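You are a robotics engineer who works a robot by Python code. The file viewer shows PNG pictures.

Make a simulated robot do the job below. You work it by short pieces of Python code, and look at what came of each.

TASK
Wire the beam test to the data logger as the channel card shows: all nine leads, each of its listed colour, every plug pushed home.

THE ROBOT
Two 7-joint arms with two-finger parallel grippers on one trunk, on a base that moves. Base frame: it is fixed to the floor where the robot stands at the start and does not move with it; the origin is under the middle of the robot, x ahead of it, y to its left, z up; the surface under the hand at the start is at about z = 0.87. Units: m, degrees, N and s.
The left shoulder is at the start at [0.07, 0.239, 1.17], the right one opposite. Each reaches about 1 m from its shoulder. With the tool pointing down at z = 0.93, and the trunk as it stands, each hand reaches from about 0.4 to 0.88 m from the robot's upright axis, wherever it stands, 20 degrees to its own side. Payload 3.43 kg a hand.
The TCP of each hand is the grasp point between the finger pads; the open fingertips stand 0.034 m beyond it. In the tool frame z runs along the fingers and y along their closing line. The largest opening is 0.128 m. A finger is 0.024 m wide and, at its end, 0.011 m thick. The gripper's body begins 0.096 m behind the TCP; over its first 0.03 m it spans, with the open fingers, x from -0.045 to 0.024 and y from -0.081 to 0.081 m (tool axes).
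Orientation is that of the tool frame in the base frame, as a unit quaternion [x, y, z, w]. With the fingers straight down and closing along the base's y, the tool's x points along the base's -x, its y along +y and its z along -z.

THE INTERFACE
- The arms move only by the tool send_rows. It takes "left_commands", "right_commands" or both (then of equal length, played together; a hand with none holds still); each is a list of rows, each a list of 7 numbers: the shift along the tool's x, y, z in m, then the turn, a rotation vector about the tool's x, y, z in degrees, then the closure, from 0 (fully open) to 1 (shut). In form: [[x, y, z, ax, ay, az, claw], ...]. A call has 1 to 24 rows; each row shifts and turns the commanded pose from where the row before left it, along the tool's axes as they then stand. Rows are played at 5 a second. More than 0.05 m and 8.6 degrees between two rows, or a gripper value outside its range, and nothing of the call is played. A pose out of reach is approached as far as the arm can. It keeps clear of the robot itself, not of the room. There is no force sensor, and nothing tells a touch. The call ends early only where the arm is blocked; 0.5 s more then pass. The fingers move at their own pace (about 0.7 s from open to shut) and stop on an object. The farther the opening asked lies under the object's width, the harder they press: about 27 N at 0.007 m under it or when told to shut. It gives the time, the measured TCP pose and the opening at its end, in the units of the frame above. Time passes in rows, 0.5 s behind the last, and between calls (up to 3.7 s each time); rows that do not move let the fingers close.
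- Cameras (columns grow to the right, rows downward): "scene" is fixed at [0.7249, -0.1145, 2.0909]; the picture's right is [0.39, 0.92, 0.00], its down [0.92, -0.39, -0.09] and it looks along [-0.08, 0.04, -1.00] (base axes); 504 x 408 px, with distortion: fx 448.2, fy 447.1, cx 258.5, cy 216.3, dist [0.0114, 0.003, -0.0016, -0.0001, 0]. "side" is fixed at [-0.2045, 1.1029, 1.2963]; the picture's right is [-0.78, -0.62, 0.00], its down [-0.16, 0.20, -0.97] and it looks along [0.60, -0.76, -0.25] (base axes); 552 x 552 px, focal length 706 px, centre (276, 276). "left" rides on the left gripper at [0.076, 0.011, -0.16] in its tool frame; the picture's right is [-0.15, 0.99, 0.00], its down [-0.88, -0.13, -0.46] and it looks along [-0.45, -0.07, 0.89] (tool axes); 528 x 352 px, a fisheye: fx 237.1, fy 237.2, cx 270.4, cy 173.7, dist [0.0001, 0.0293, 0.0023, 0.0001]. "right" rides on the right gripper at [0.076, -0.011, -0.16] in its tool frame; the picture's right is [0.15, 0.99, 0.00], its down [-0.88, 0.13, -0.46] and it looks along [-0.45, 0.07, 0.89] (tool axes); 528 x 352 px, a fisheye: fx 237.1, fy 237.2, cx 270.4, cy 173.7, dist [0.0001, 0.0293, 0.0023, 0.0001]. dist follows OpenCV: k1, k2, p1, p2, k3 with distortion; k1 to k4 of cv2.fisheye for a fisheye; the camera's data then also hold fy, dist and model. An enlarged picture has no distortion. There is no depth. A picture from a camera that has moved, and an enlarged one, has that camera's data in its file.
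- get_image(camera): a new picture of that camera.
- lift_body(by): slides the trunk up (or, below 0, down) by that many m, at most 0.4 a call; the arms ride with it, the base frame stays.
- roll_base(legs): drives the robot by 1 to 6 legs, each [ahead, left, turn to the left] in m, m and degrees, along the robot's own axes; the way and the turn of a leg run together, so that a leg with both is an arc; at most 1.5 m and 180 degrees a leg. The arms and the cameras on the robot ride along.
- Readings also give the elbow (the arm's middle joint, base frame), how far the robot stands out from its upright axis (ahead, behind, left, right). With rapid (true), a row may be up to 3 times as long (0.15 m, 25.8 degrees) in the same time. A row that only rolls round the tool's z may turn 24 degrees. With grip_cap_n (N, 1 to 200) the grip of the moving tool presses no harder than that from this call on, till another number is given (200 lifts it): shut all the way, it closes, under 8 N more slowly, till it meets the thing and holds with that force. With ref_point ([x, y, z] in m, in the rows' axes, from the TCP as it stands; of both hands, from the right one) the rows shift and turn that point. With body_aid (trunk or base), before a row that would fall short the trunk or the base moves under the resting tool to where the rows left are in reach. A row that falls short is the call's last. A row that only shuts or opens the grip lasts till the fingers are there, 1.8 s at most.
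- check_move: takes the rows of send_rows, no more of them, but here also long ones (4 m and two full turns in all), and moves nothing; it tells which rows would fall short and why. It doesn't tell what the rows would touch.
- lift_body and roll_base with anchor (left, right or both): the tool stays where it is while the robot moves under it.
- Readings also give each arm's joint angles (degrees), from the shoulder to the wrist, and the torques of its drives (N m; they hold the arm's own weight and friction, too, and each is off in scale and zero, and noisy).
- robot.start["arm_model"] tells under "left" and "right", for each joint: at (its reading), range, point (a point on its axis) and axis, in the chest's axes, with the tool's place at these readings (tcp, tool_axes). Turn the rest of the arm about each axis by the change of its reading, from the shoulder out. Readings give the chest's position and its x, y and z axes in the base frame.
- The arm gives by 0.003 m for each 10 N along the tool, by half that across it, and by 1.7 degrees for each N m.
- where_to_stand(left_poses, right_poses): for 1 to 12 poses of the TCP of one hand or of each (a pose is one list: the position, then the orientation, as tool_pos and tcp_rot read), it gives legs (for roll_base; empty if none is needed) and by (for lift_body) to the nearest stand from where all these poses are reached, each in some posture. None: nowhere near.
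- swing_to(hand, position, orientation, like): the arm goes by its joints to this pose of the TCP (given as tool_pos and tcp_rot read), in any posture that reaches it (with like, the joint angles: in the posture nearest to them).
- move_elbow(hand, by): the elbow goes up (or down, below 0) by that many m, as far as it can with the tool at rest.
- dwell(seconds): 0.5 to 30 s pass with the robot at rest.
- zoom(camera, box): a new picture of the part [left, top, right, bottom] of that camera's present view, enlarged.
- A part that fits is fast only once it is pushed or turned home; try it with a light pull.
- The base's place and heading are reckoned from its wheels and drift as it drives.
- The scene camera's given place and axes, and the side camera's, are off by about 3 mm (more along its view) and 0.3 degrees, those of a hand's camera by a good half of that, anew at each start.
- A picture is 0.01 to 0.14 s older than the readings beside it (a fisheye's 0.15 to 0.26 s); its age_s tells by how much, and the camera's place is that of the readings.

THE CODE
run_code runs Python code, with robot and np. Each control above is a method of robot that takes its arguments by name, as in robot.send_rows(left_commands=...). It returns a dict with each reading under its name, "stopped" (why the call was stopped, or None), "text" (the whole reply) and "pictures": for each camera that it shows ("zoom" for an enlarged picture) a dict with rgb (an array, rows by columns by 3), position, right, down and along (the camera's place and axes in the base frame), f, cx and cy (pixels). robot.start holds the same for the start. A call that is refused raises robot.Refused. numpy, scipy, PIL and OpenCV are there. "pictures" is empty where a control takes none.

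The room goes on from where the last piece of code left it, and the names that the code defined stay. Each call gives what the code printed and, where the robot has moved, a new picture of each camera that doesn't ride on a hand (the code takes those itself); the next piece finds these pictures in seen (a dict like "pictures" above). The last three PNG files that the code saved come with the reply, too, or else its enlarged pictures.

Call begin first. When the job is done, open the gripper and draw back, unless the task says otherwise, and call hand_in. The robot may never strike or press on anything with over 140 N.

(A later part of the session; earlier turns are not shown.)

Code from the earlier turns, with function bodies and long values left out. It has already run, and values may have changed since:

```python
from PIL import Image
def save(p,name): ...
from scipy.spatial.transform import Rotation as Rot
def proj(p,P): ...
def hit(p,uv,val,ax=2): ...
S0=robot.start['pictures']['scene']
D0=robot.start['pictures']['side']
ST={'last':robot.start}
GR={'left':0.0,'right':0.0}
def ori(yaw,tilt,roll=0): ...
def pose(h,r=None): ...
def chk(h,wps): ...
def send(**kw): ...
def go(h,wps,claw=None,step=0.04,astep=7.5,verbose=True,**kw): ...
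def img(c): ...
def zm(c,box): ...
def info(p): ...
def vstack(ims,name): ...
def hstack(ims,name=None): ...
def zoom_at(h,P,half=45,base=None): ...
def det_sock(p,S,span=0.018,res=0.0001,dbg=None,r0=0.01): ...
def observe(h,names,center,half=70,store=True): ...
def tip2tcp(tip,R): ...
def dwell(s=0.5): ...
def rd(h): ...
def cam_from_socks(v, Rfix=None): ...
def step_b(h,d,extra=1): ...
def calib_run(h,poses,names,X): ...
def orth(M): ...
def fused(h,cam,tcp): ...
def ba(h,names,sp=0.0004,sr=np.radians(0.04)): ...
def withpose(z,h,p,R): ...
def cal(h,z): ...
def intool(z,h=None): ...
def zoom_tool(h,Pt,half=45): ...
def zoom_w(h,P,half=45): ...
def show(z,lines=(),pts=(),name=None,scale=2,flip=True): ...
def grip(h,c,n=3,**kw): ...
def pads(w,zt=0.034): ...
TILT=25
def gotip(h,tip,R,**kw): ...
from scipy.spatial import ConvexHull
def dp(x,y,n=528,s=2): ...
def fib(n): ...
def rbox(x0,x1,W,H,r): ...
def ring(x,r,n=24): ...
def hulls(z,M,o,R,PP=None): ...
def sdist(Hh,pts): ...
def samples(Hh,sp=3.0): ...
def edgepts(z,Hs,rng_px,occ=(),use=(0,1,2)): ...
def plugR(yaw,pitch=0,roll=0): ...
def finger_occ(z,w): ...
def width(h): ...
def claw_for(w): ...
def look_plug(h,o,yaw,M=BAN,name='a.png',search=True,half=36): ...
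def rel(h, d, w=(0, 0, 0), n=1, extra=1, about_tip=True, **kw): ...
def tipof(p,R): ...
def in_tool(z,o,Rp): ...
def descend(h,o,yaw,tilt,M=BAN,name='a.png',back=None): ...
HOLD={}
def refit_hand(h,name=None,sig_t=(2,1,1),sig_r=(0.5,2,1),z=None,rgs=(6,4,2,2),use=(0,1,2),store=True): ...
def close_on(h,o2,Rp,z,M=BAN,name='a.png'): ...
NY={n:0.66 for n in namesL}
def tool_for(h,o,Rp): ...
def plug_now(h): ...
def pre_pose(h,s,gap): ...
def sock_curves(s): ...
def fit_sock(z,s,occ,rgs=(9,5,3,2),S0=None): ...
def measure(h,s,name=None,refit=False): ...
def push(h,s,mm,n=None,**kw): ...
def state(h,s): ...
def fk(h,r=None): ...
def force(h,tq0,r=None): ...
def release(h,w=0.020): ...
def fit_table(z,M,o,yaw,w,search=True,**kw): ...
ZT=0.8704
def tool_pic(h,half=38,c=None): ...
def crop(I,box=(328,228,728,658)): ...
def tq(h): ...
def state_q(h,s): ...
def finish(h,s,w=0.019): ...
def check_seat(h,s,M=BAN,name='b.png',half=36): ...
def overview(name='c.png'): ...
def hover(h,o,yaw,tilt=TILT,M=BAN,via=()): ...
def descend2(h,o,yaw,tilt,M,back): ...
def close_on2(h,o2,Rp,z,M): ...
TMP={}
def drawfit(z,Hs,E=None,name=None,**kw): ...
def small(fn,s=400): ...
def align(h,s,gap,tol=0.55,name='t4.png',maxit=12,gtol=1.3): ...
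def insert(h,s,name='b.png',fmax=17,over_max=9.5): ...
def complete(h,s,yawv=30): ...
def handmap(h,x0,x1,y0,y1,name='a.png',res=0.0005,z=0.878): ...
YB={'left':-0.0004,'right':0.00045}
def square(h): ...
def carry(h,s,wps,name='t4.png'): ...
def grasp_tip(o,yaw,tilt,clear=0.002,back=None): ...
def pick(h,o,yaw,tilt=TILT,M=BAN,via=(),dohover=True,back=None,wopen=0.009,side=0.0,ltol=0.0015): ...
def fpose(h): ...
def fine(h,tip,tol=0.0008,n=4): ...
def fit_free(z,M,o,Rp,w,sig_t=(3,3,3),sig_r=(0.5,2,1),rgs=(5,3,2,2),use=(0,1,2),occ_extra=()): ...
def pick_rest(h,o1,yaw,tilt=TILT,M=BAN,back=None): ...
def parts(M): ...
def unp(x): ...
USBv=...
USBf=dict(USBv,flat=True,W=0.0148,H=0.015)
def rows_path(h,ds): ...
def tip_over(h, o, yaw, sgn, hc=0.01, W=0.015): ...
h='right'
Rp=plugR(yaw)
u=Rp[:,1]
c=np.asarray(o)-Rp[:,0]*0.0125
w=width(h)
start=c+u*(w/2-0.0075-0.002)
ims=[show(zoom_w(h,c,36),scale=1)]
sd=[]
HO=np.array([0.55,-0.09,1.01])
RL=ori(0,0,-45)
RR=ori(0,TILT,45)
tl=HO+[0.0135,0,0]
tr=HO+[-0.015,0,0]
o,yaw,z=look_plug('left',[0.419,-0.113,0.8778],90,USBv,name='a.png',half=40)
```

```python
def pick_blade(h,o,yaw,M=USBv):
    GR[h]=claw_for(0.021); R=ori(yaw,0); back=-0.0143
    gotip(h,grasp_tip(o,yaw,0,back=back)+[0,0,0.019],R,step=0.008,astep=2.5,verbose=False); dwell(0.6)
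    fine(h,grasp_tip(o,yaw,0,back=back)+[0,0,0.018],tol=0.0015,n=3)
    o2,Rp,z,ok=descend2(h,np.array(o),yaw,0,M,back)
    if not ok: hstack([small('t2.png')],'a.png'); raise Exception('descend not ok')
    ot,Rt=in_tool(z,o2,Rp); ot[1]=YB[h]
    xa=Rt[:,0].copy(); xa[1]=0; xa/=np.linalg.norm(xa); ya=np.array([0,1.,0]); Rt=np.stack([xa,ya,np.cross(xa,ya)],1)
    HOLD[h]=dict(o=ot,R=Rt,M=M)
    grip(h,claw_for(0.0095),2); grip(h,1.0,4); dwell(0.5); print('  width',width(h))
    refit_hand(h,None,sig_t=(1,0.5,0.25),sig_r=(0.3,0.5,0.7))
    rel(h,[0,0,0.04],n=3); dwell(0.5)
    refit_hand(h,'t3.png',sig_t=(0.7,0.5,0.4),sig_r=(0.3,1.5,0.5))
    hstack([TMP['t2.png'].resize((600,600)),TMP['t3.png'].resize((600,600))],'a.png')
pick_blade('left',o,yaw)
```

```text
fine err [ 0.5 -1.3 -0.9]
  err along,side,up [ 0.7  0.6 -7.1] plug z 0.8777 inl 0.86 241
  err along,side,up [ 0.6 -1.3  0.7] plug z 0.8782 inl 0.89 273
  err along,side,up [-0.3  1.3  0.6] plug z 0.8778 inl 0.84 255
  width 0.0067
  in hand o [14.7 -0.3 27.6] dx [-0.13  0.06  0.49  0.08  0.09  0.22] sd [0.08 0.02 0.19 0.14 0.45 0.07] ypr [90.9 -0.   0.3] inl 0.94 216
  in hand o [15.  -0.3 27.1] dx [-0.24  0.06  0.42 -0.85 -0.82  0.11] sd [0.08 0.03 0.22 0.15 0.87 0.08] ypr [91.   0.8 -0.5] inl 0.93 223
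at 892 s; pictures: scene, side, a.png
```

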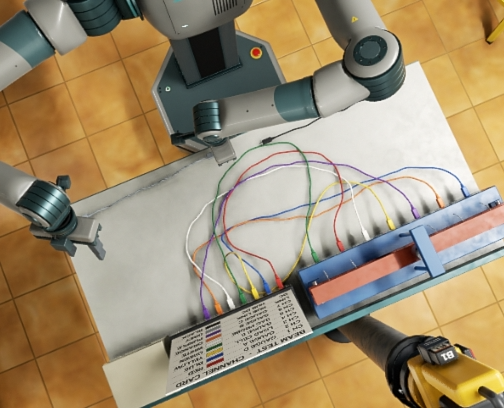

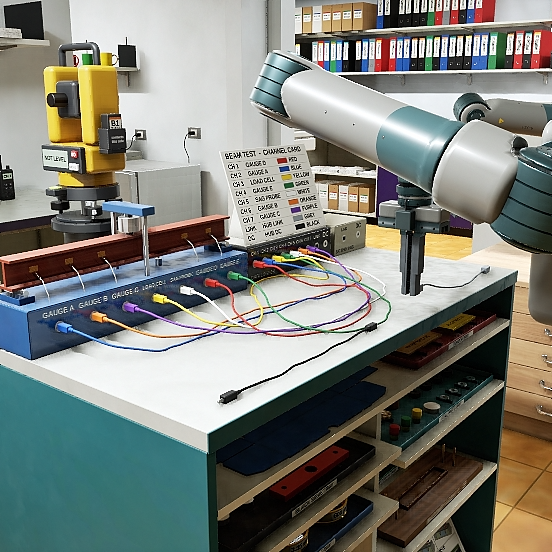

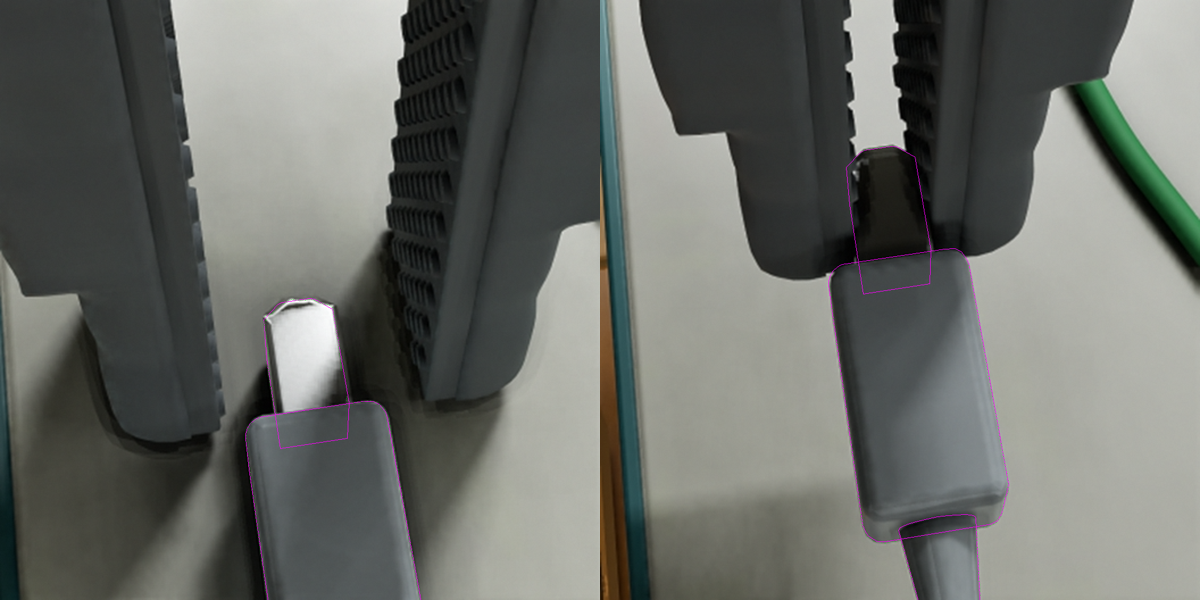

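```python
h='left'
HO=np.array([0.56,-0.11,1.0])
go(h,[tool_for(h,[0.47,-0.14,0.96],plugR(70)),tool_for(h,[0.54,-0.13,0.99],plugR(20)),tool_for(h,HO,plugR(0,0,0)),tool_for(h,HO,plugR(0,0,-45))],step=0.02,astep=5); dwell(0.8)
z,inf=refit_hand('left','t3.png',sig_t=(0.5,0.3,0.3),sig_r=(0.3,1.5,0.5),z=zoom_tool('left',HOLD['left']['o']+[0.01,0,0],40))
pL,RLm=z['tool']; oP=pL+RLm@HOLD['left']['o']; RPv=RLm@HOLD['left']['R']
RPf=RPv@Rot.from_euler('x',90,degrees=True).as_matrix()
print(oP,Rot.from_matrix(RPf).as_euler('ZYX',degrees=True))
def grasp_pose(oP,RPf,M,tilt=TILT,back=0.0165,stand=0.0):
    R=RPf@ori(0,tilt); tip=oP+RPf@np.array([-back,0,-M['H']/2+0.0005+0.012*np.sin(np.radians(tilt))+stand]); return tip2tcp(tip,R),R
GR['right']=claw_for(0.036)
p1,R1=grasp_pose(oP,RPf,USBf,stand=0.10); p2,R2=grasp_pose(oP,RPf,USBf,stand=0.04)
print(p1,p2)
go('right',[([0.52,-0.36,1.12],ori(0,TILT,20)),(p1,R1),(p2,R2)],step=0.025); dwell(0.8)
z=zoom_w('right',oP-RPf[:,0]*0.012,42)
drawfit(z,hulls(z,USBf,oP,RPf),None,'a.png'); TMP['t3.png'].resize((600,600)).save('b.png')
```

```text
left at [ 0.5756 -0.0908  1.0188] err mm [ 0.2  0.3 -0.4] deg [-0.18  0.21  0.1 ] w 0.0067 t 900.0
  in hand o [15.1 -0.5 27.7] dx [-0.09 -0.22 -0.54 -0.2   0.2   0.02] sd [0.05 0.03 0.17 0.18 0.69 0.07] ypr [ -0.1  -0.4 -45.3] inl 0.9 232
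[ 0.5593 -0.111   0.9997] [-0.1398  0.3525 44.6577]
[ 0.5287 -0.2015  1.0916] [ 0.5286 -0.1594  1.0489]
right at [ 0.5279 -0.1579  1.0499] err mm [-0.7  1.5  1. ] deg [ 0.13  0.14 -0.11] w 0.0357 t 904.9
at 906 s; pictures: scene, side, a.png, b.png
```

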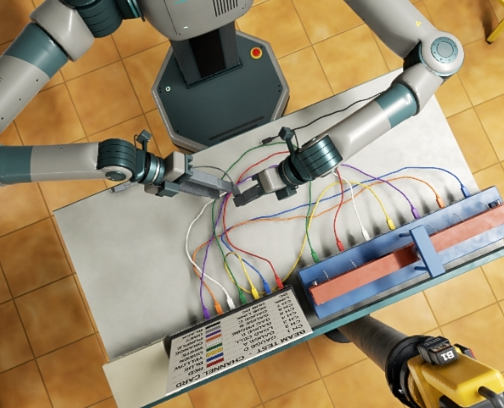

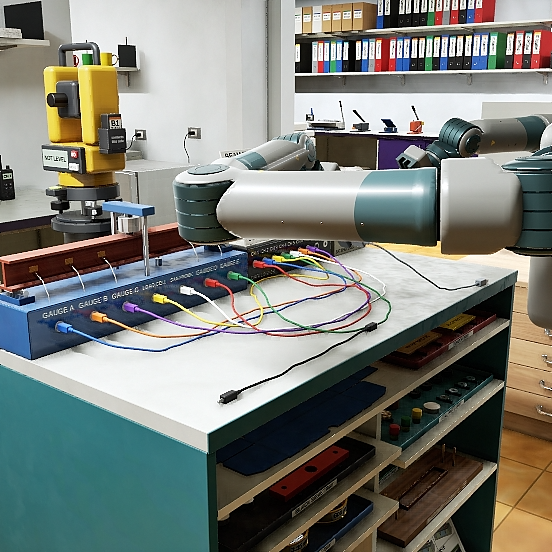

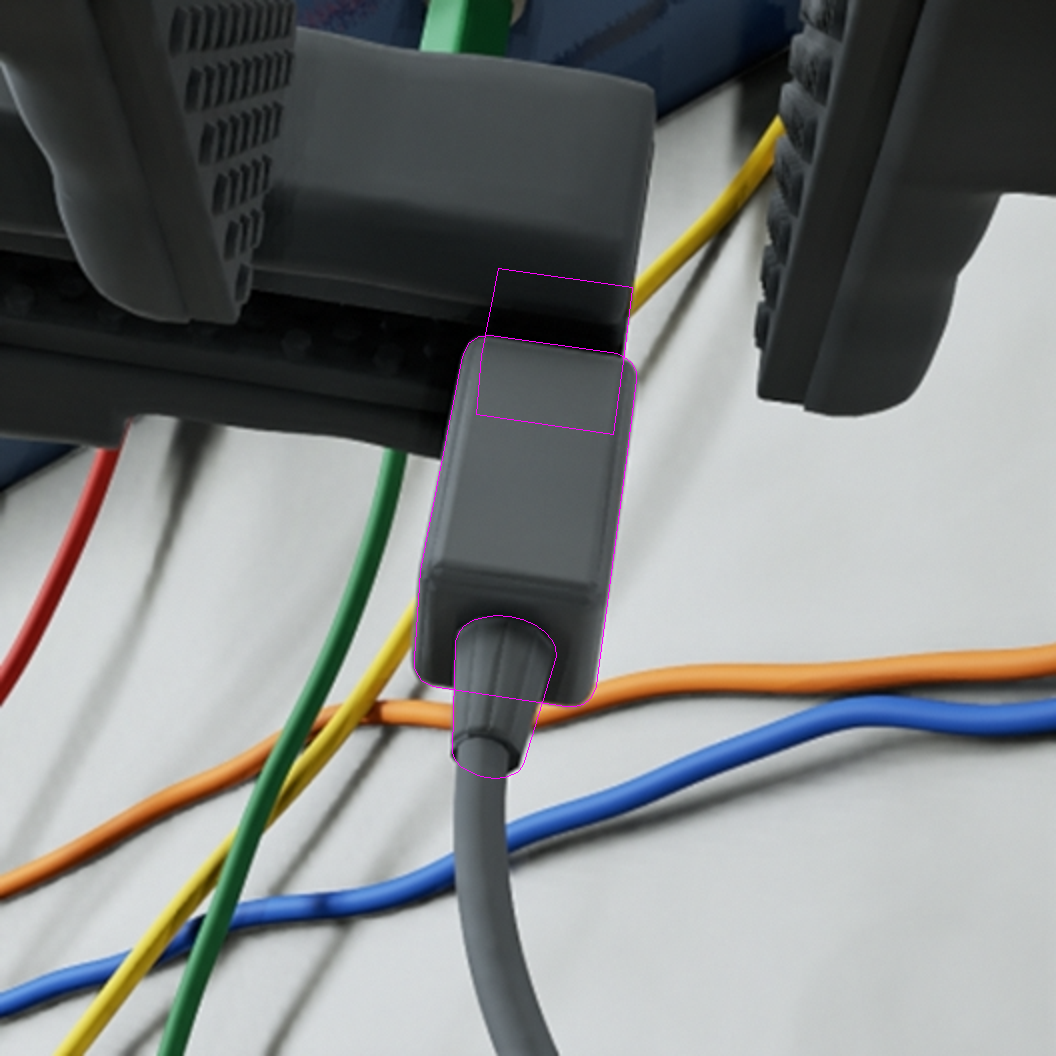

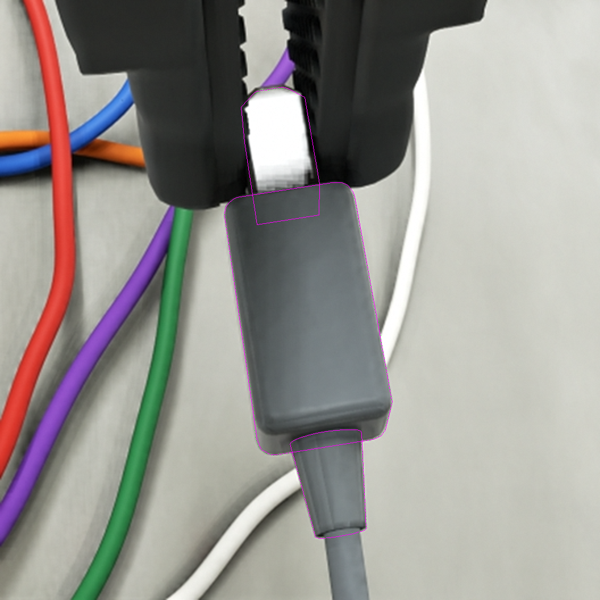

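```python
def approach_air(stands=(0.016,0.0,0.0,0.0,0.0)):
    for k,st in enumerate(stands):
        zl=zoom_tool('left',HOLD['left']['o']+[0.01,0,0],40); pL,RLm=zl['tool']; oP=pL+RLm@HOLD['left']['o']; RPf=RLm@HOLD['left']['R']@Rot.from_euler('x',90,degrees=True).as_matrix()
        z=zoom_w('right',oP-RPf[:,0]*0.012,40)
        o2,R2,inf=fit_free(z,USBf,oP,RPf,width('right'),sig_t=(0.7,0.7,0.7),sig_r=(0.4,0.5,0.5),rgs=(7,5,3,2),use=(0,2))
        pt,Rt=grasp_pose(o2,R2,USBf,stand=st); p,R=z['tool']; e=tipof(pt,Rt)-tipof(p,R); el=R2.T@e*1000
        w=np.degrees(Rot.from_matrix(Rt@R.T).as_rotvec())
        print('  stand',st,'err',np.round(el,1),'rot',np.round(w,1),'fit dx',np.round(inf['x'],1),round(inf['inl'],2),inf['n'])
        if inf['inl']<0.6: print('poor'); break
        if st==0 and abs(el[0])<1.3 and abs(el[1])<0.7 and abs(el[2])<1.3: break
        if k==len(stands)-1: break
        rel('right',e*(1 if np.linalg.norm(e)>0.004 else 0.7),w=w if np.abs(w).max()>0.8 else (0,0,0),n=int(max(1,np.ceil(np.linalg.norm(e)/0.005)))); dwell(0.6)
    hstack([drawfit(z,inf['H'],inf['E']).resize((700,700)),show(zl).resize((700,700))],'a.png')
    return o2,R2,z
grip('right',claw_for(0.026),3)
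o2,R2,z=approach_air()
```

```text
stand 0.016 err [  1.1  -2.1 -24.2] rot [-0.   0.2 -0.1] fit dx [ 0.1 -0.4  0.   0.1  0.1 -0.5] 0.96 166
  stand 0.0 err [ -2.2   0.3 -16.6] rot [0.3 0.1 0.1] fit dx [-0.2 -0.1 -0.8  0.4  0.1 -0.3] 0.91 174
  stand 0.0 err [-0.2  0.4 -1.3] rot [0.4 0.1 0.1] fit dx [ 0.2  0.  -0.2  0.5  0.2 -0.3] 0.95 181
  stand 0.0 err [-0.7 -0.   0.9] rot [0.4 0.2 0.1] fit dx [ 0.5 -0.3 -0.4  0.5  0.2 -0.3] 0.96 178
at 912 s; pictures: scene, side, a.png
```

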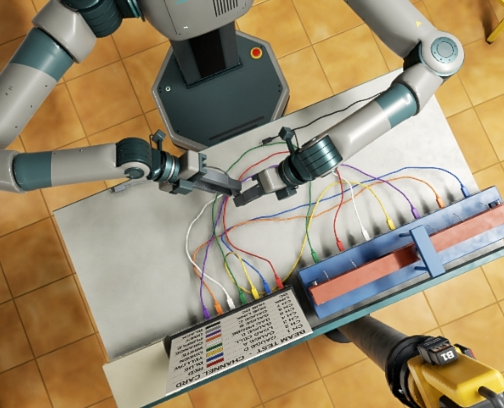

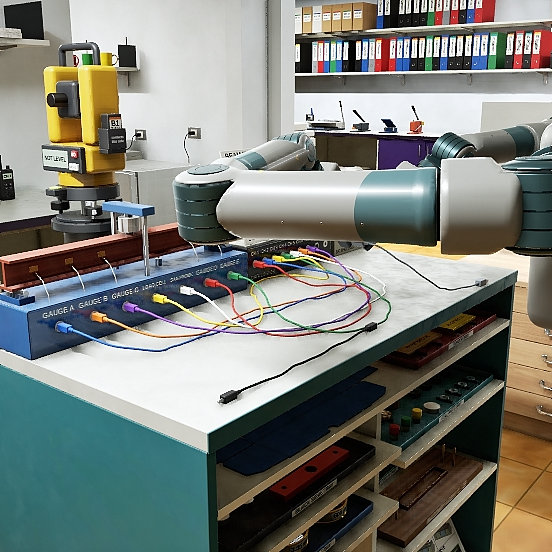

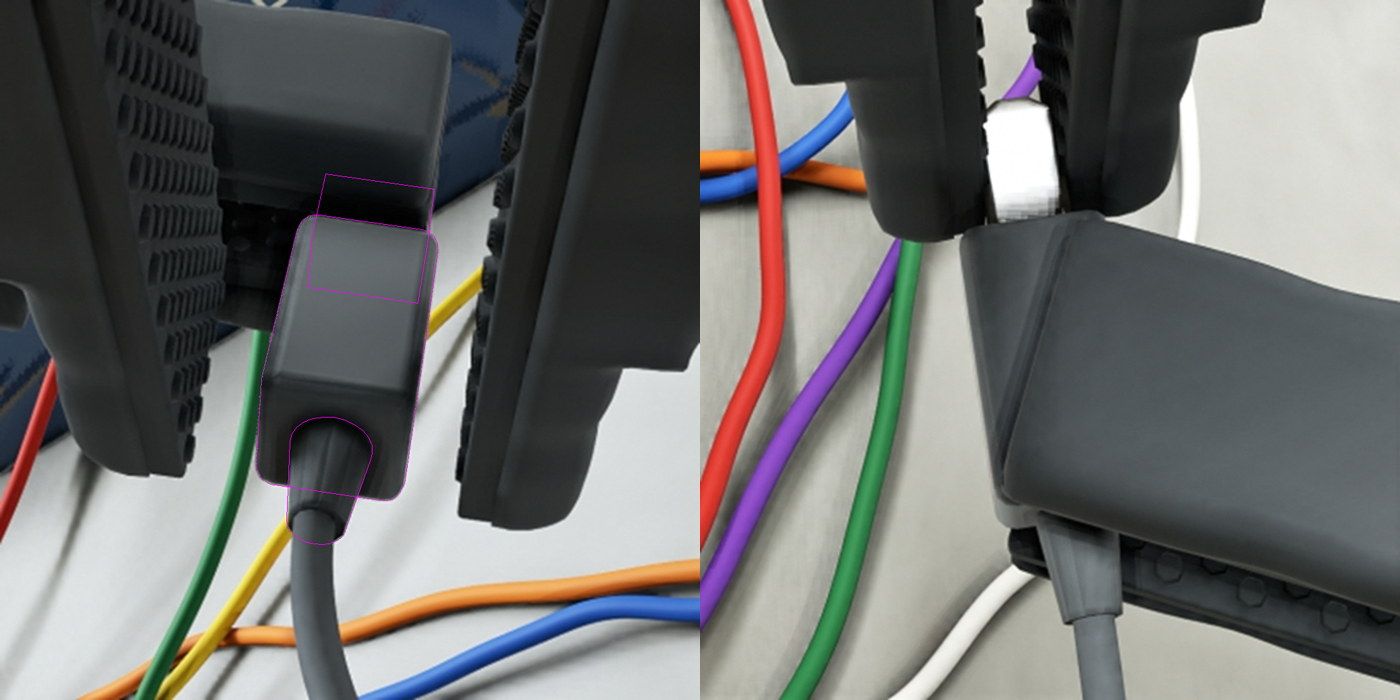

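```python
def handover(o2,R2,z):
    h='right'; M=USBf
    ot,Rt=in_tool(z,o2,R2); ot[1]=YB[h]
    xa=Rt[:,0].copy(); xa[1]=0; xa/=np.linalg.norm(xa); ya=np.array([0,1.,0]); Rt=np.stack([xa,ya,np.cross(xa,ya)],1)
    HOLD[h]=dict(o=ot,R=Rt,M=M)
    grip(h,claw_for(0.017),3); grip(h,1.0,4); dwell(0.5); print('width',width(h))
    if not 0.012<width(h)<0.016: raise Exception('bad width')
    grip('left',claw_for(0.03),4); dwell(0.5)
    Rl=pose('left')[1]; rel('left',R2[:,0]*0.008-Rl[:,2]*0.004,n=2,extra=0); rel('left',R2[:,0]*0.004-Rl[:,2]*0.03,n=3); HOLD.pop('left'); grip('left',claw_for(0.07),3); dwell(0.5)
    z,inf=refit_hand('right','t3.png',sig_t=(0.8,0.4,0.6),sig_r=(0.3,1,0.5))
    p,R=z['tool']; oP=p+R@HOLD[h]['o']; RP=R@HOLD[h]['R']
    zl=zoom_w('left',oP-RP[:,0]*0.010,38)
    occ=[]
    for s in(-1,1):
        V=np.array([[x,s*y,zz] for x in(-0.0125,0.0125) for y in(0.0065,0.02) for zz in(0.0345,-0.05)]); uv=proj(zl,p+V@R.T); occ.append(uv[ConvexHull(uv).vertices])
    o3,R3,inf3=fit_free(zl,USBv,oP,RP@Rot.from_euler('x',-90,degrees=True).as_matrix(),width('left'),sig_t=(1,1,0.3),sig_r=(0.3,0.3,2),rgs=(7,5,3,2),occ_extra=occ)
    print('left view dx',np.round(inf3['x'],2),round(inf3['inl'],2),inf3['n'])
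    hstack([TMP['t3.png'].resize((750,750)),drawfit(zl,inf3['H'],inf3['E']).resize((750,750))],'a.png')
    return inf3
inf3=handover(o2,R2,z)
```

```text
width 0.014
  in hand o [-15.1   0.5  38.2] dx [-0.41  0.02 -0.23  0.11 -0.59 -0.22] sd [0.44 0.05 0.38 0.25 0.27 0.07] ypr [-0.7 -0.1 44.9] inl 0.97 122
left view dx [ 0.61  0.04 -0.26 -0.71 -0.06 -0.26] 0.81 244
at 920 s; pictures: scene, side, a.png
```

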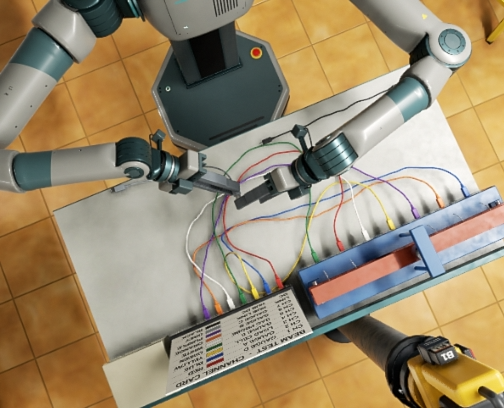

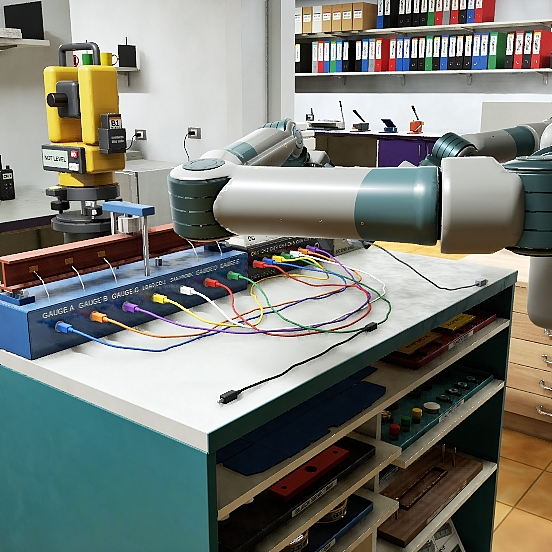

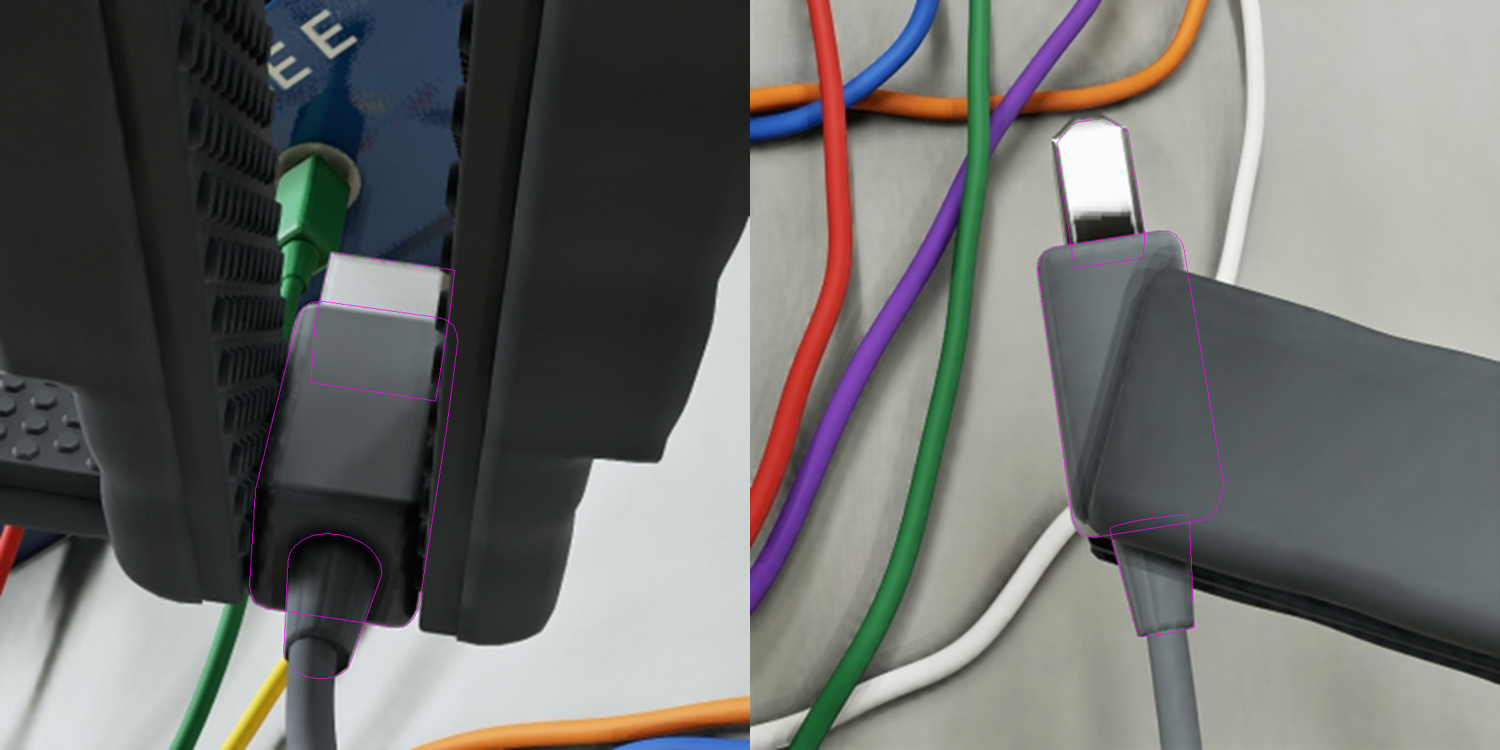

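```python
pl_,Rl=pose('left')
go('left',[(pl_-Rl[:,2]*0.06,Rl),([0.55,0.22,1.12],ori(0,15))],step=0.03,verbose=False)
def sidezoom(P,half=46,cropw=200):
    u,v=proj(D0,P); l=min(max(u-half,0),552-2*half); t=min(max(v-half,0),552-2*half); z=zm('side',[l,t,l+2*half,t+2*half]); c=proj(z,P)
    return Image.fromarray(z['rgb']).crop((int(c[0]-cropw/2),int(c[1]-cropw*0.375),int(c[0]+cropw/2),int(c[1]+cropw*0.375))).resize((600,450),Image.BICUBIC)
P1=hit(D0,(480,283),0.878); print(P1)
I0=sidezoom(P1)
go('right',[tool_for('right',[0.57,-0.13,1.0],plugR(0,0,0))],step=0.02,astep=5); dwell(1)
I1=sidezoom(P1); hstack([I0,I1],'a.png')
z=zm('scene',[70,140,190,260]); save(z,'b.png')
```

```text
[ 0.3971 -0.3952  0.878 ]
right at [ 0.541  -0.1287  1.0282] err mm [ 0.6  1.8 -0.3] deg [ 0.09  0.12 -0.11] w 0.0139 t 925.3
at 926 s; pictures: scene, side, a.png, b.png
```

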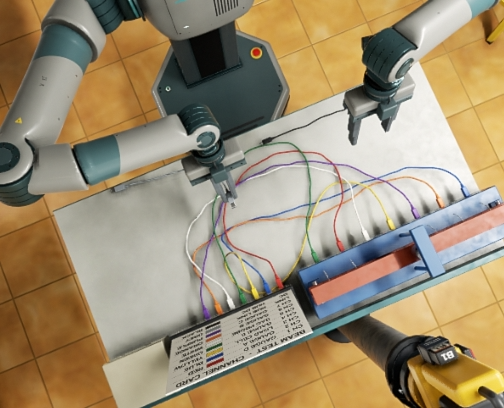

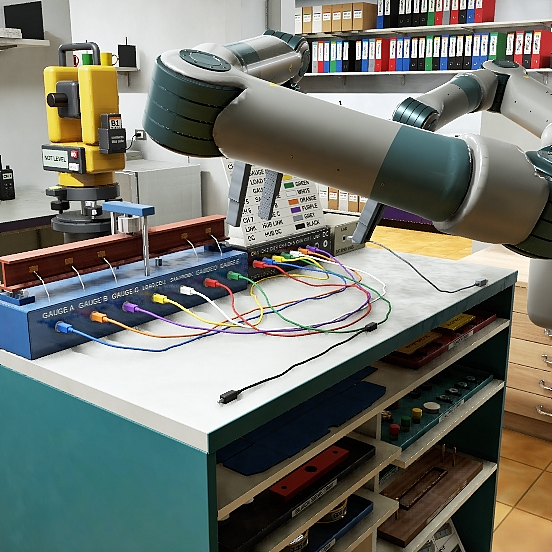

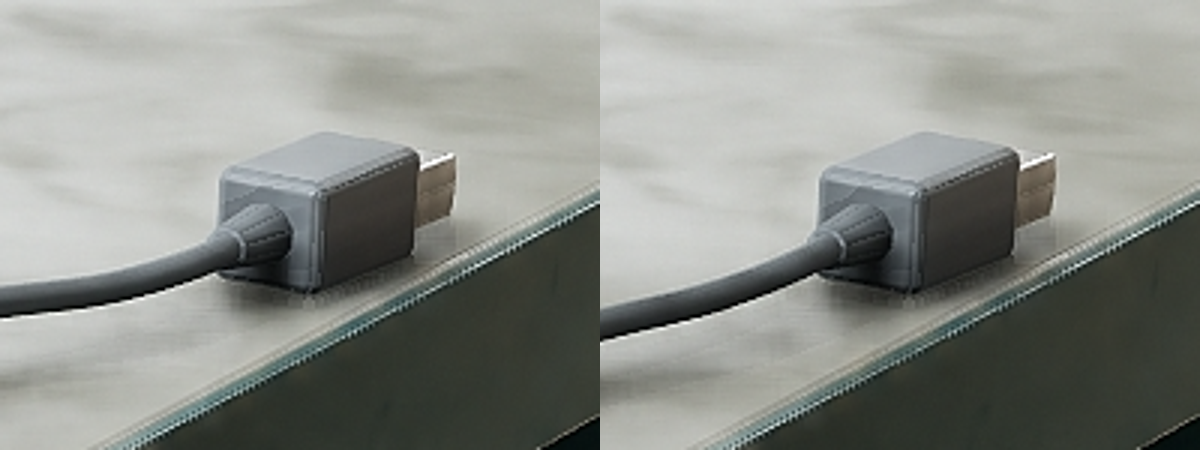

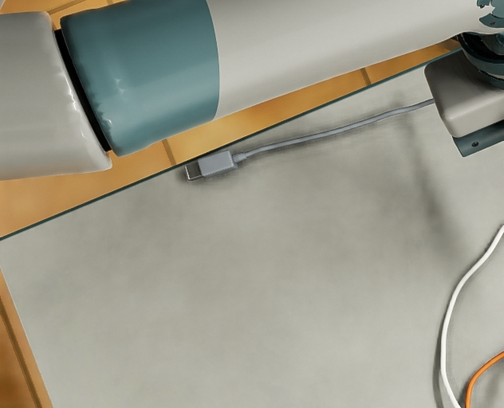

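```python
def scenezoom(P,half=42,cropw=170):
    u,v=proj(S0,P); l=min(max(u-half,0),504-2*half); t=min(max(v-half*0.81,0),408-1.62*half); z=zm('scene',[l,t,l+2*half,t+1.62*half]); c=proj(z,P)
    return Image.fromarray(z['rgb']).crop((int(c[0]-cropw/2),int(c[1]-cropw*0.375),int(c[0]+cropw/2),int(c[1]+cropw*0.375))).resize((600,450),Image.BICUBIC)
I0=scenezoom([0.404,-0.395,0.88])
go('right',[tool_for('right',[0.63,-0.19,1.0],plugR(20,0,0)),tool_for('right',[0.70,-0.23,0.99],plugR(25,0,0))],step=0.012,astep=4); dwell(1)
I0.save('a.png'); overview('b.png')
```

```text
right at [ 0.6738 -0.2445  1.0195] err mm [ 0.4 -1.5  1. ] deg [-0.33  0.08 -0.02] w 0.0139 t 929.8
at 931 s; pictures: scene, side, a.png, b.png
```

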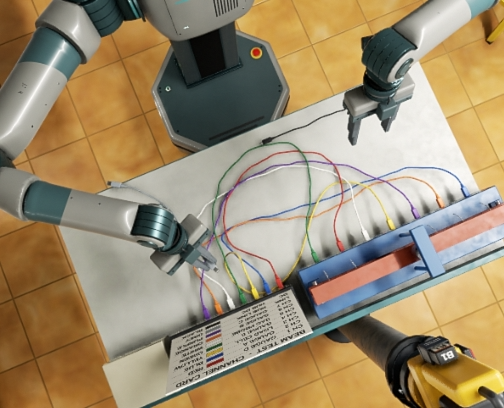

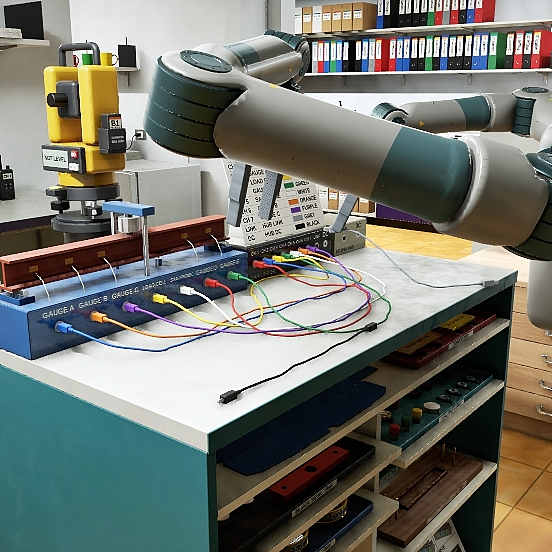

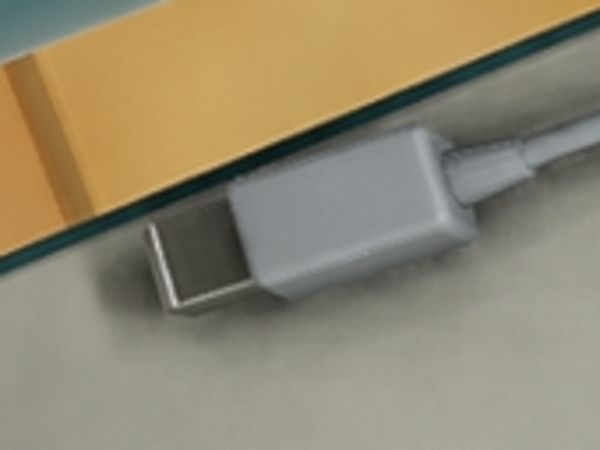

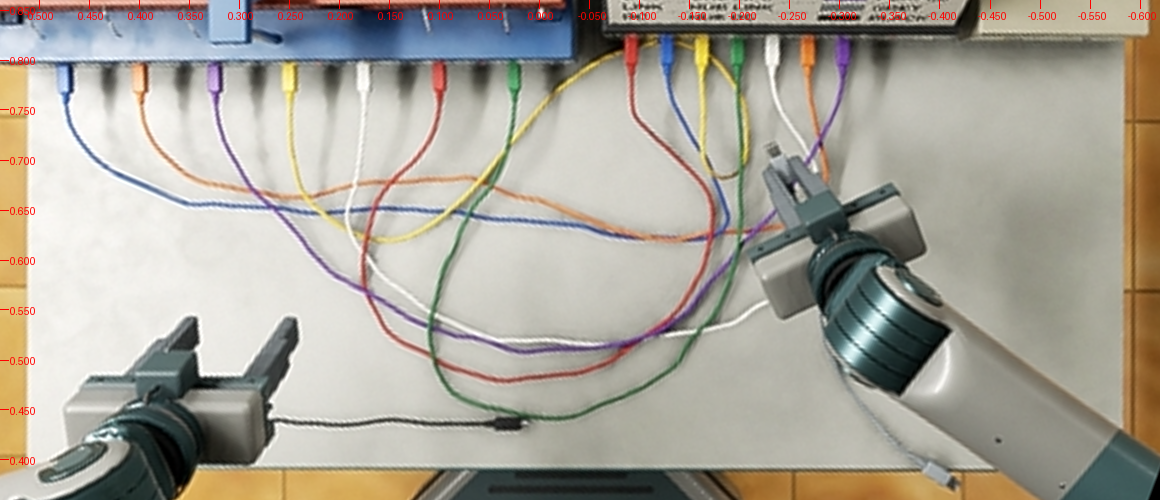

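```python
go('right',[tool_for('right',[0.76,-0.27,1.03],plugR(15)),tool_for('right',[0.77,-0.36,1.08],plugR(5)),tool_for('right',[0.775,-0.45,1.13],plugR(0))],step=0.012,astep=4); dwell(1)
overview('b.png'); save(zm('side',[330,170,520,330]),'a.png')
```

```text
right at [ 0.7435 -0.4485  1.1574] err mm [-1.9  2.  -1.1] deg [0.04 0.23 0.11] w 0.0139 t 936.6
at 938 s; pictures: scene, side, b.png, a.png
```

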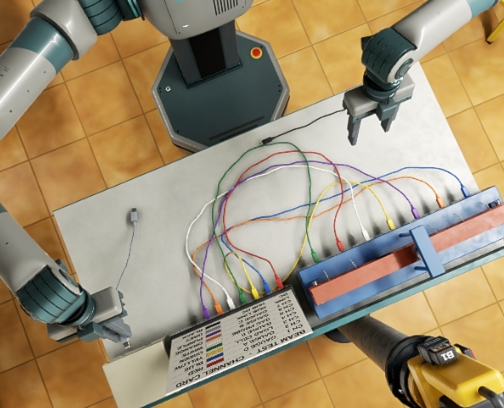

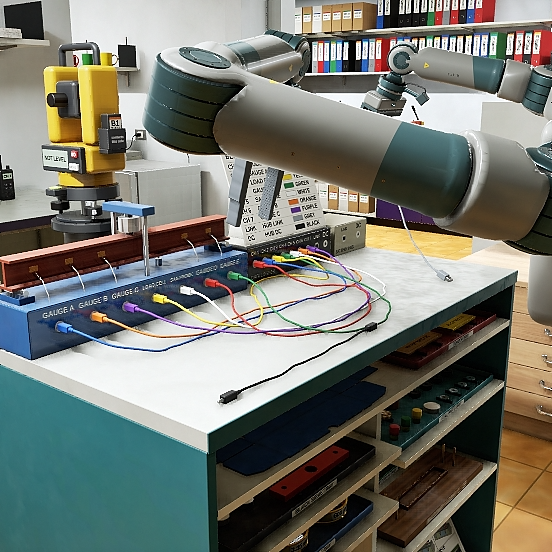

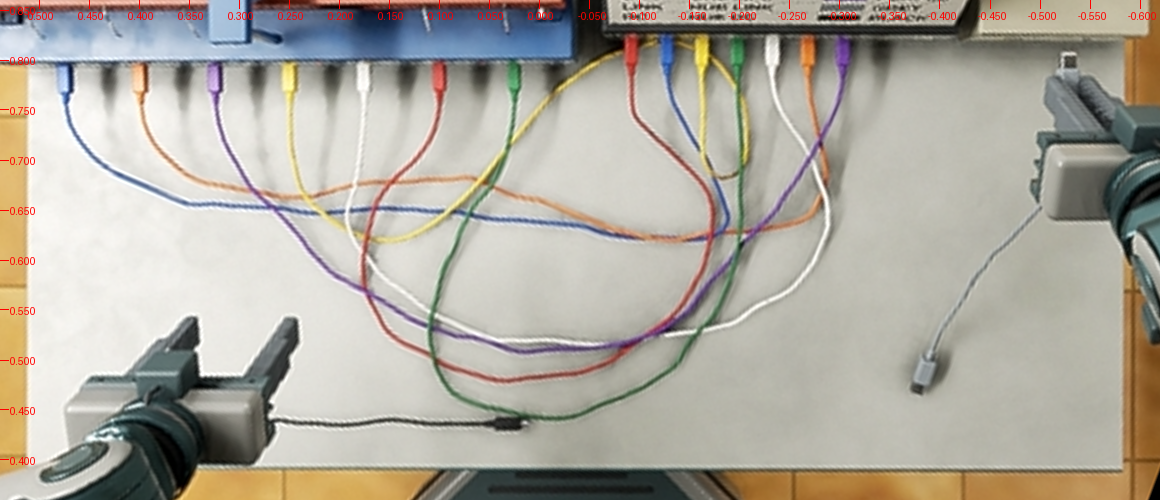

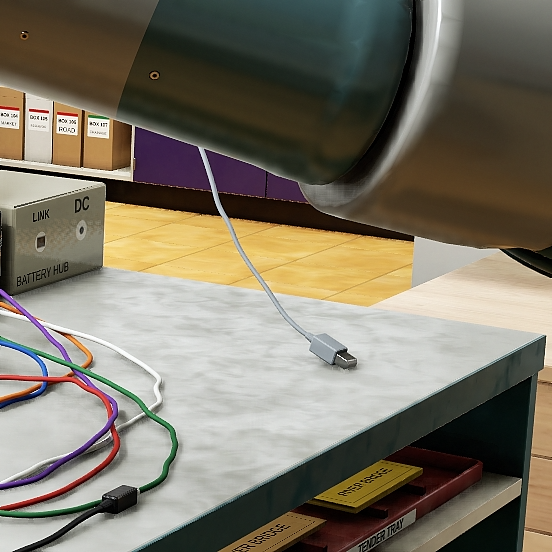

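```python
go('right',[tool_for('right',[0.785,-0.53,1.15],plugR(0))],step=0.012,astep=4); dwell(0.7)
I0=Image.fromarray(zm('side',[330,170,520,330])['rgb'])
go('right',[tool_for('right',[0.785,-0.44,1.08],plugR(15)),tool_for('right',[0.775,-0.36,1.0],plugR(15)),tool_for('right',[0.765,-0.345,0.95],plugR(0))],step=0.012,astep=4); dwell(1)
overview('b.png'); hstack([I0,Image.fromarray(zm('side',[330,170,520,330])['rgb'])],'a.png')
```

```text
right at [ 0.7555 -0.5331  1.1792] err mm [ 0.1 -2.6  0.7] deg [ 0.29 -0.46  0.05] w 0.0139 t 939.8
right at [ 0.7561 -0.4577  1.1113] err mm [  20.7 -112.2  132.8] deg [-0.24  0.06  9.44] w 0.0139 t 943.5
at 945 s; pictures: scene, side, b.png, a.png
```

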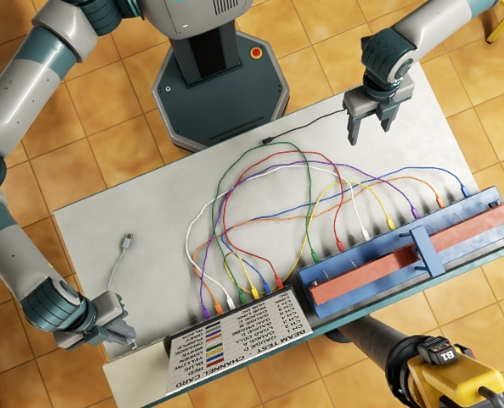

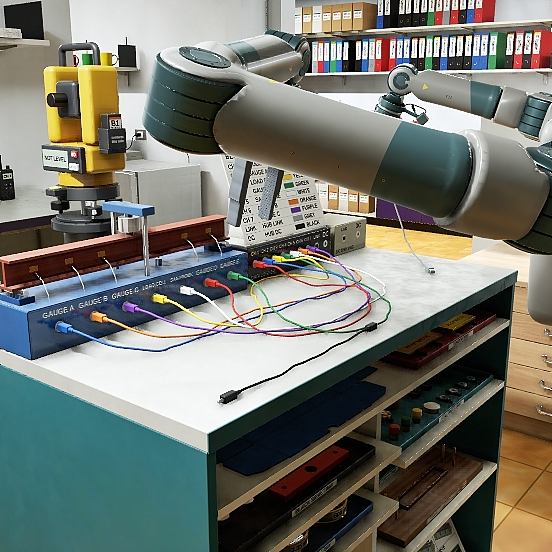

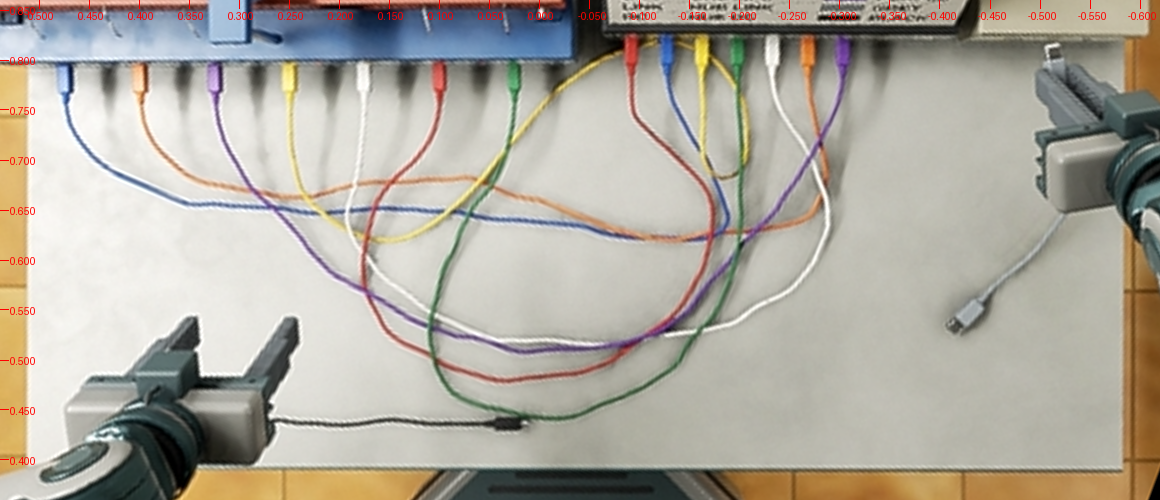

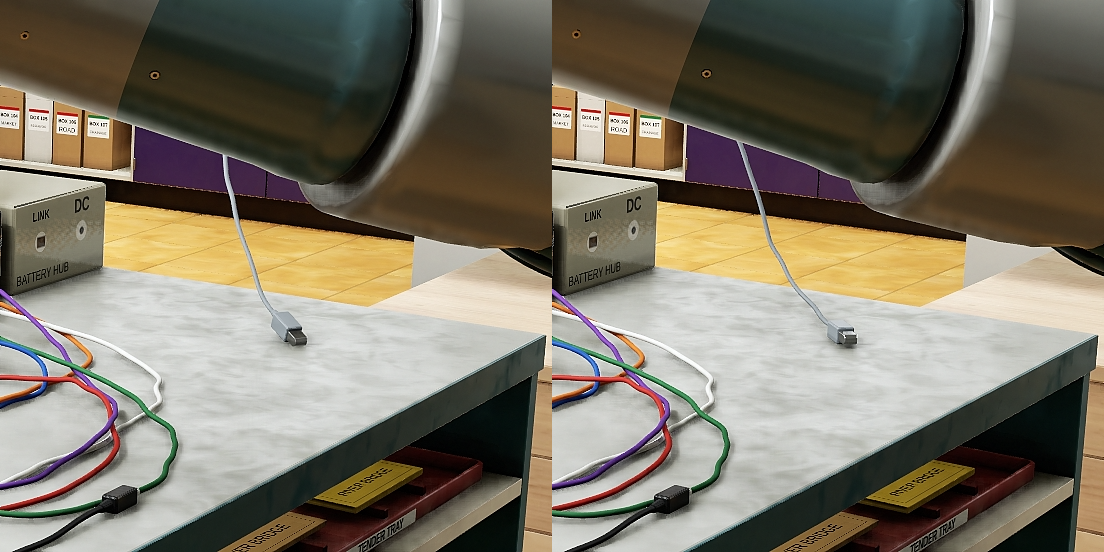

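```python
print(ST['last']['text'])
print(chk('right',[tool_for('right',[0.78,-0.44,1.07],plugR(0)),tool_for('right',[0.775,-0.36,1.0],plugR(0)),tool_for('right',[0.765,-0.345,0.95],plugR(0))]))
print(chk('right',[tool_for('right',[0.785,-0.44,1.08],plugR(15))]))
```

```text
time_s: 944.6
left_tool_pos: [0.5508, 0.2176, 1.1197]
left_tcp_rot: [0.002, 0.991, 0.0, 0.13]
left_gripper_width: 0.07
left_joint angles: [111.7, 46.7, -87.7, 119.0, -82.6, 94.0, -107.5]
left_joint torques: [22.71, -2.44, 9.06, -2.63, -0.62, -0.15, -0.05]
left_elbow: [0.3639, 0.5276, 1.288]
right_tool_pos: [0.756, -0.4574, 1.1112]
right_tcp_rot: [-0.083, 0.974, 0.016, 0.211]
right_gripper_width: 0.0139
right_joint angles: [104.7, 53.9, -89.2, 75.7, -90.3, 80.3, -167.4]
right_joint torques: [26.6, -6.18, 12.5, 0.18, -0.13, -0.33, -0.23]
right_elbow: [0.3402, -0.5669, 1.2416]
trunk travel left (down, up): [-0.65, 0.29]
robot x, y, heading: [0.0001, 0.001, -0.1]
stands out: [0.782, 0.299, 0.598, 0.637]
chest position: [0.0052, -0.0003, 1.1695]
chest axes: [[1.0, 0.0, -0.0041], [0.0, 1.0, 0.0006], [0.0041, -0.0006, 1.0]]
every row is in reach
every row is in reach
at 945 s; pictures: scene, side
```

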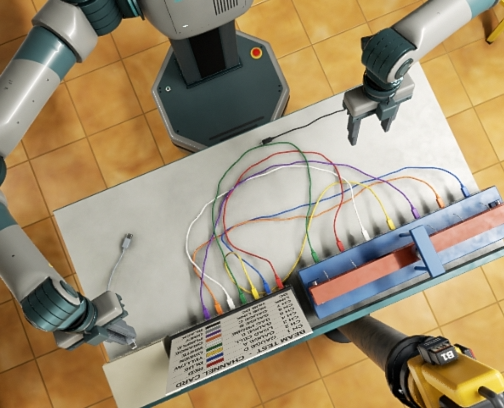

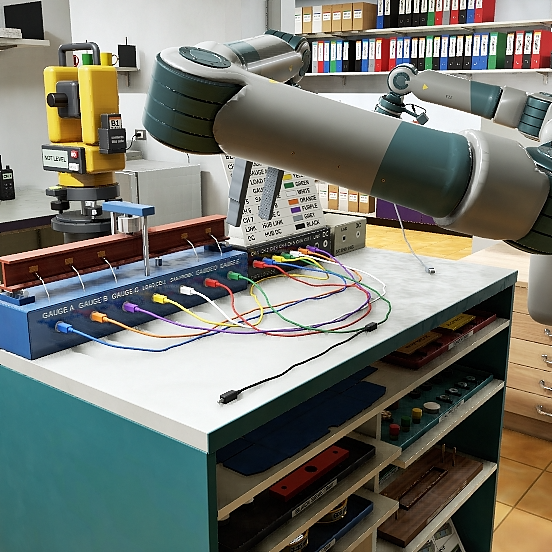

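```python
def send(**kw):
    r=robot.send_rows(**kw); ST['last']=r
    if r['stopped']: print('STOPPED:',r['stopped'])
    ex=[l for l in r['text'].split('\n') if not l.startswith(('time_s','left_','right_','trunk travel','robot x','stands out','chest','left joints allow','right joints allow'))]
    if ex: print('NOTE:',ex)
    return r
go('right',[tool_for('right',[0.78,-0.43,1.07],plugR(0)),tool_for('right',[0.775,-0.36,1.0],plugR(0)),tool_for('right',[0.765,-0.345,0.95],plugR(0))],step=0.012,astep=4); dwell(1)
overview('b.png'); save(zm('side',[330,200,490,330]),'a.png')
```

```text
right at [ 0.7342 -0.3434  0.9751] err mm [-1.2  2.1 -3.4] deg [ 0.02  0.12 -0.36] w 0.0139 t 948.5
at 950 s; pictures: scene, side, b.png, a.png
```

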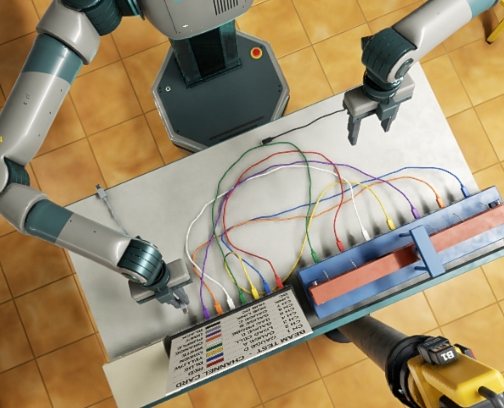

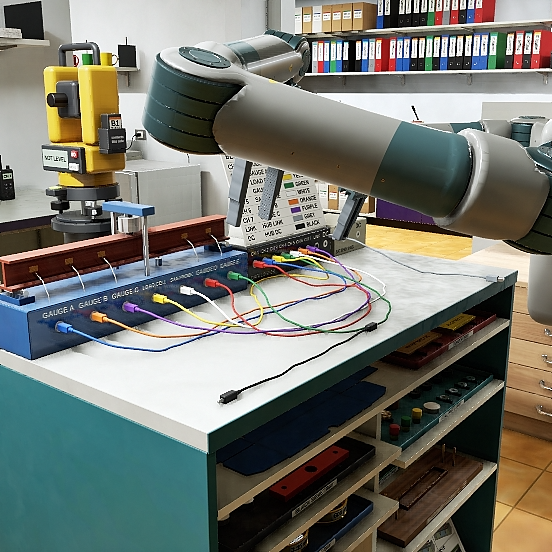

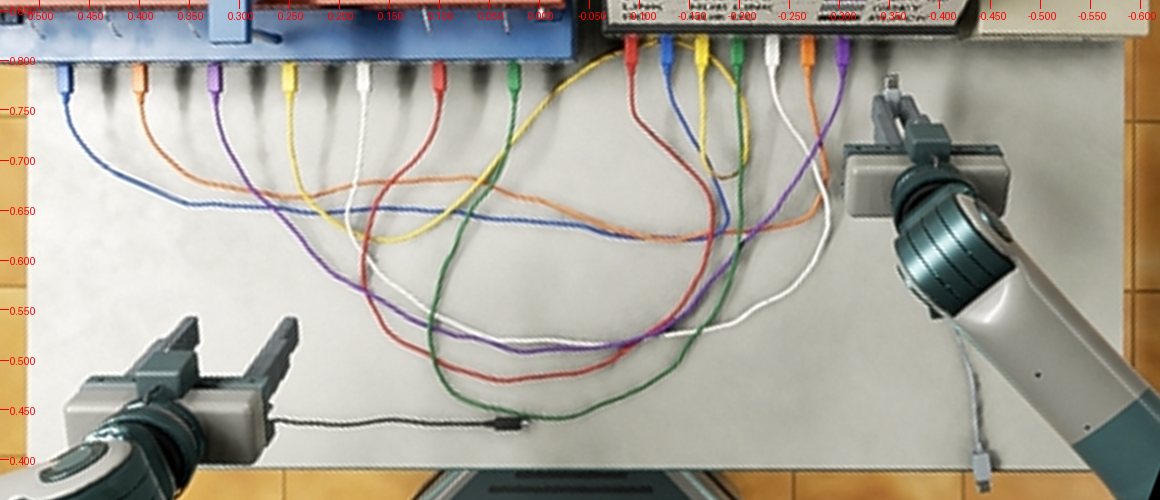

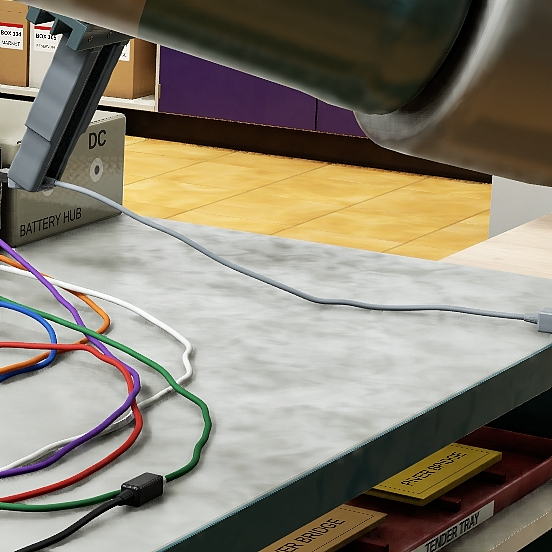

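```python
square('right')
go('right',[tool_for('right',[0.785,-0.342,0.945],plugR(0.1)),tool_for('right',[0.789,-0.341,0.917],plugR(0.1))],step=0.008,astep=4); dwell(0.8)
e,inf,z=measure('right','LINK','t4.png'); I0=TMP['t4.png']
o,Rp=plug_now('right'); w=np.degrees(Rot.from_matrix(plugR(NY['LINK'])@Rp.T).as_rotvec()); print(w)
ok=align('right','LINK',4.0,tol=0.35); print(ok)
hstack([I0.crop((228,128,828,828)),TMP['t4.png'].crop((228,128,828,828))],'a.png')
```

```text
right at [ 0.7584 -0.3425  0.9464] err mm [-1.  -0.9  0.9] deg [-0.1  -0.21  0.15] w 0.0139 t 951.6
  gap,dy,dz [13.89  0.71 -2.33] ypr [ 0.1  0.2 -0.1] sock off [-0.41  0.72 -0.17] [55, 205] 0.91
[ 0.0971  0.2133 -0.1477]
  gap,dy,dz [13.89  0.72 -2.33] ypr [ 0.1  0.2 -0.1] sock off [-0.4   0.72 -0.17] [55, 205] 0.89
  gap,dy,dz [ 4.78 -0.53 -0.6 ] ypr [ 0.2  0.2 -0.2] sock off [0.05 0.44 0.62] [52, 102] 0.95
  gap,dy,dz [ 4.05 -0.07 -1.48] ypr [ 0.2  0.2 -0.1] sock off [-0.51  0.06  0.54] [43, 97] 0.97
  gap,dy,dz [ 4.29  0.64 -0.24] ypr [ 0.1  0.1 -0.2] sock off [-0.11 -0.07  0.48] [41, 124] 0.98
  gap,dy,dz [5.1  0.21 0.03] ypr [ 0.1  0.2 -0.2] sock off [-0.2  -0.68  0.54] [45, 113] 0.96
True
at 957 s; pictures: scene, side, a.png
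```

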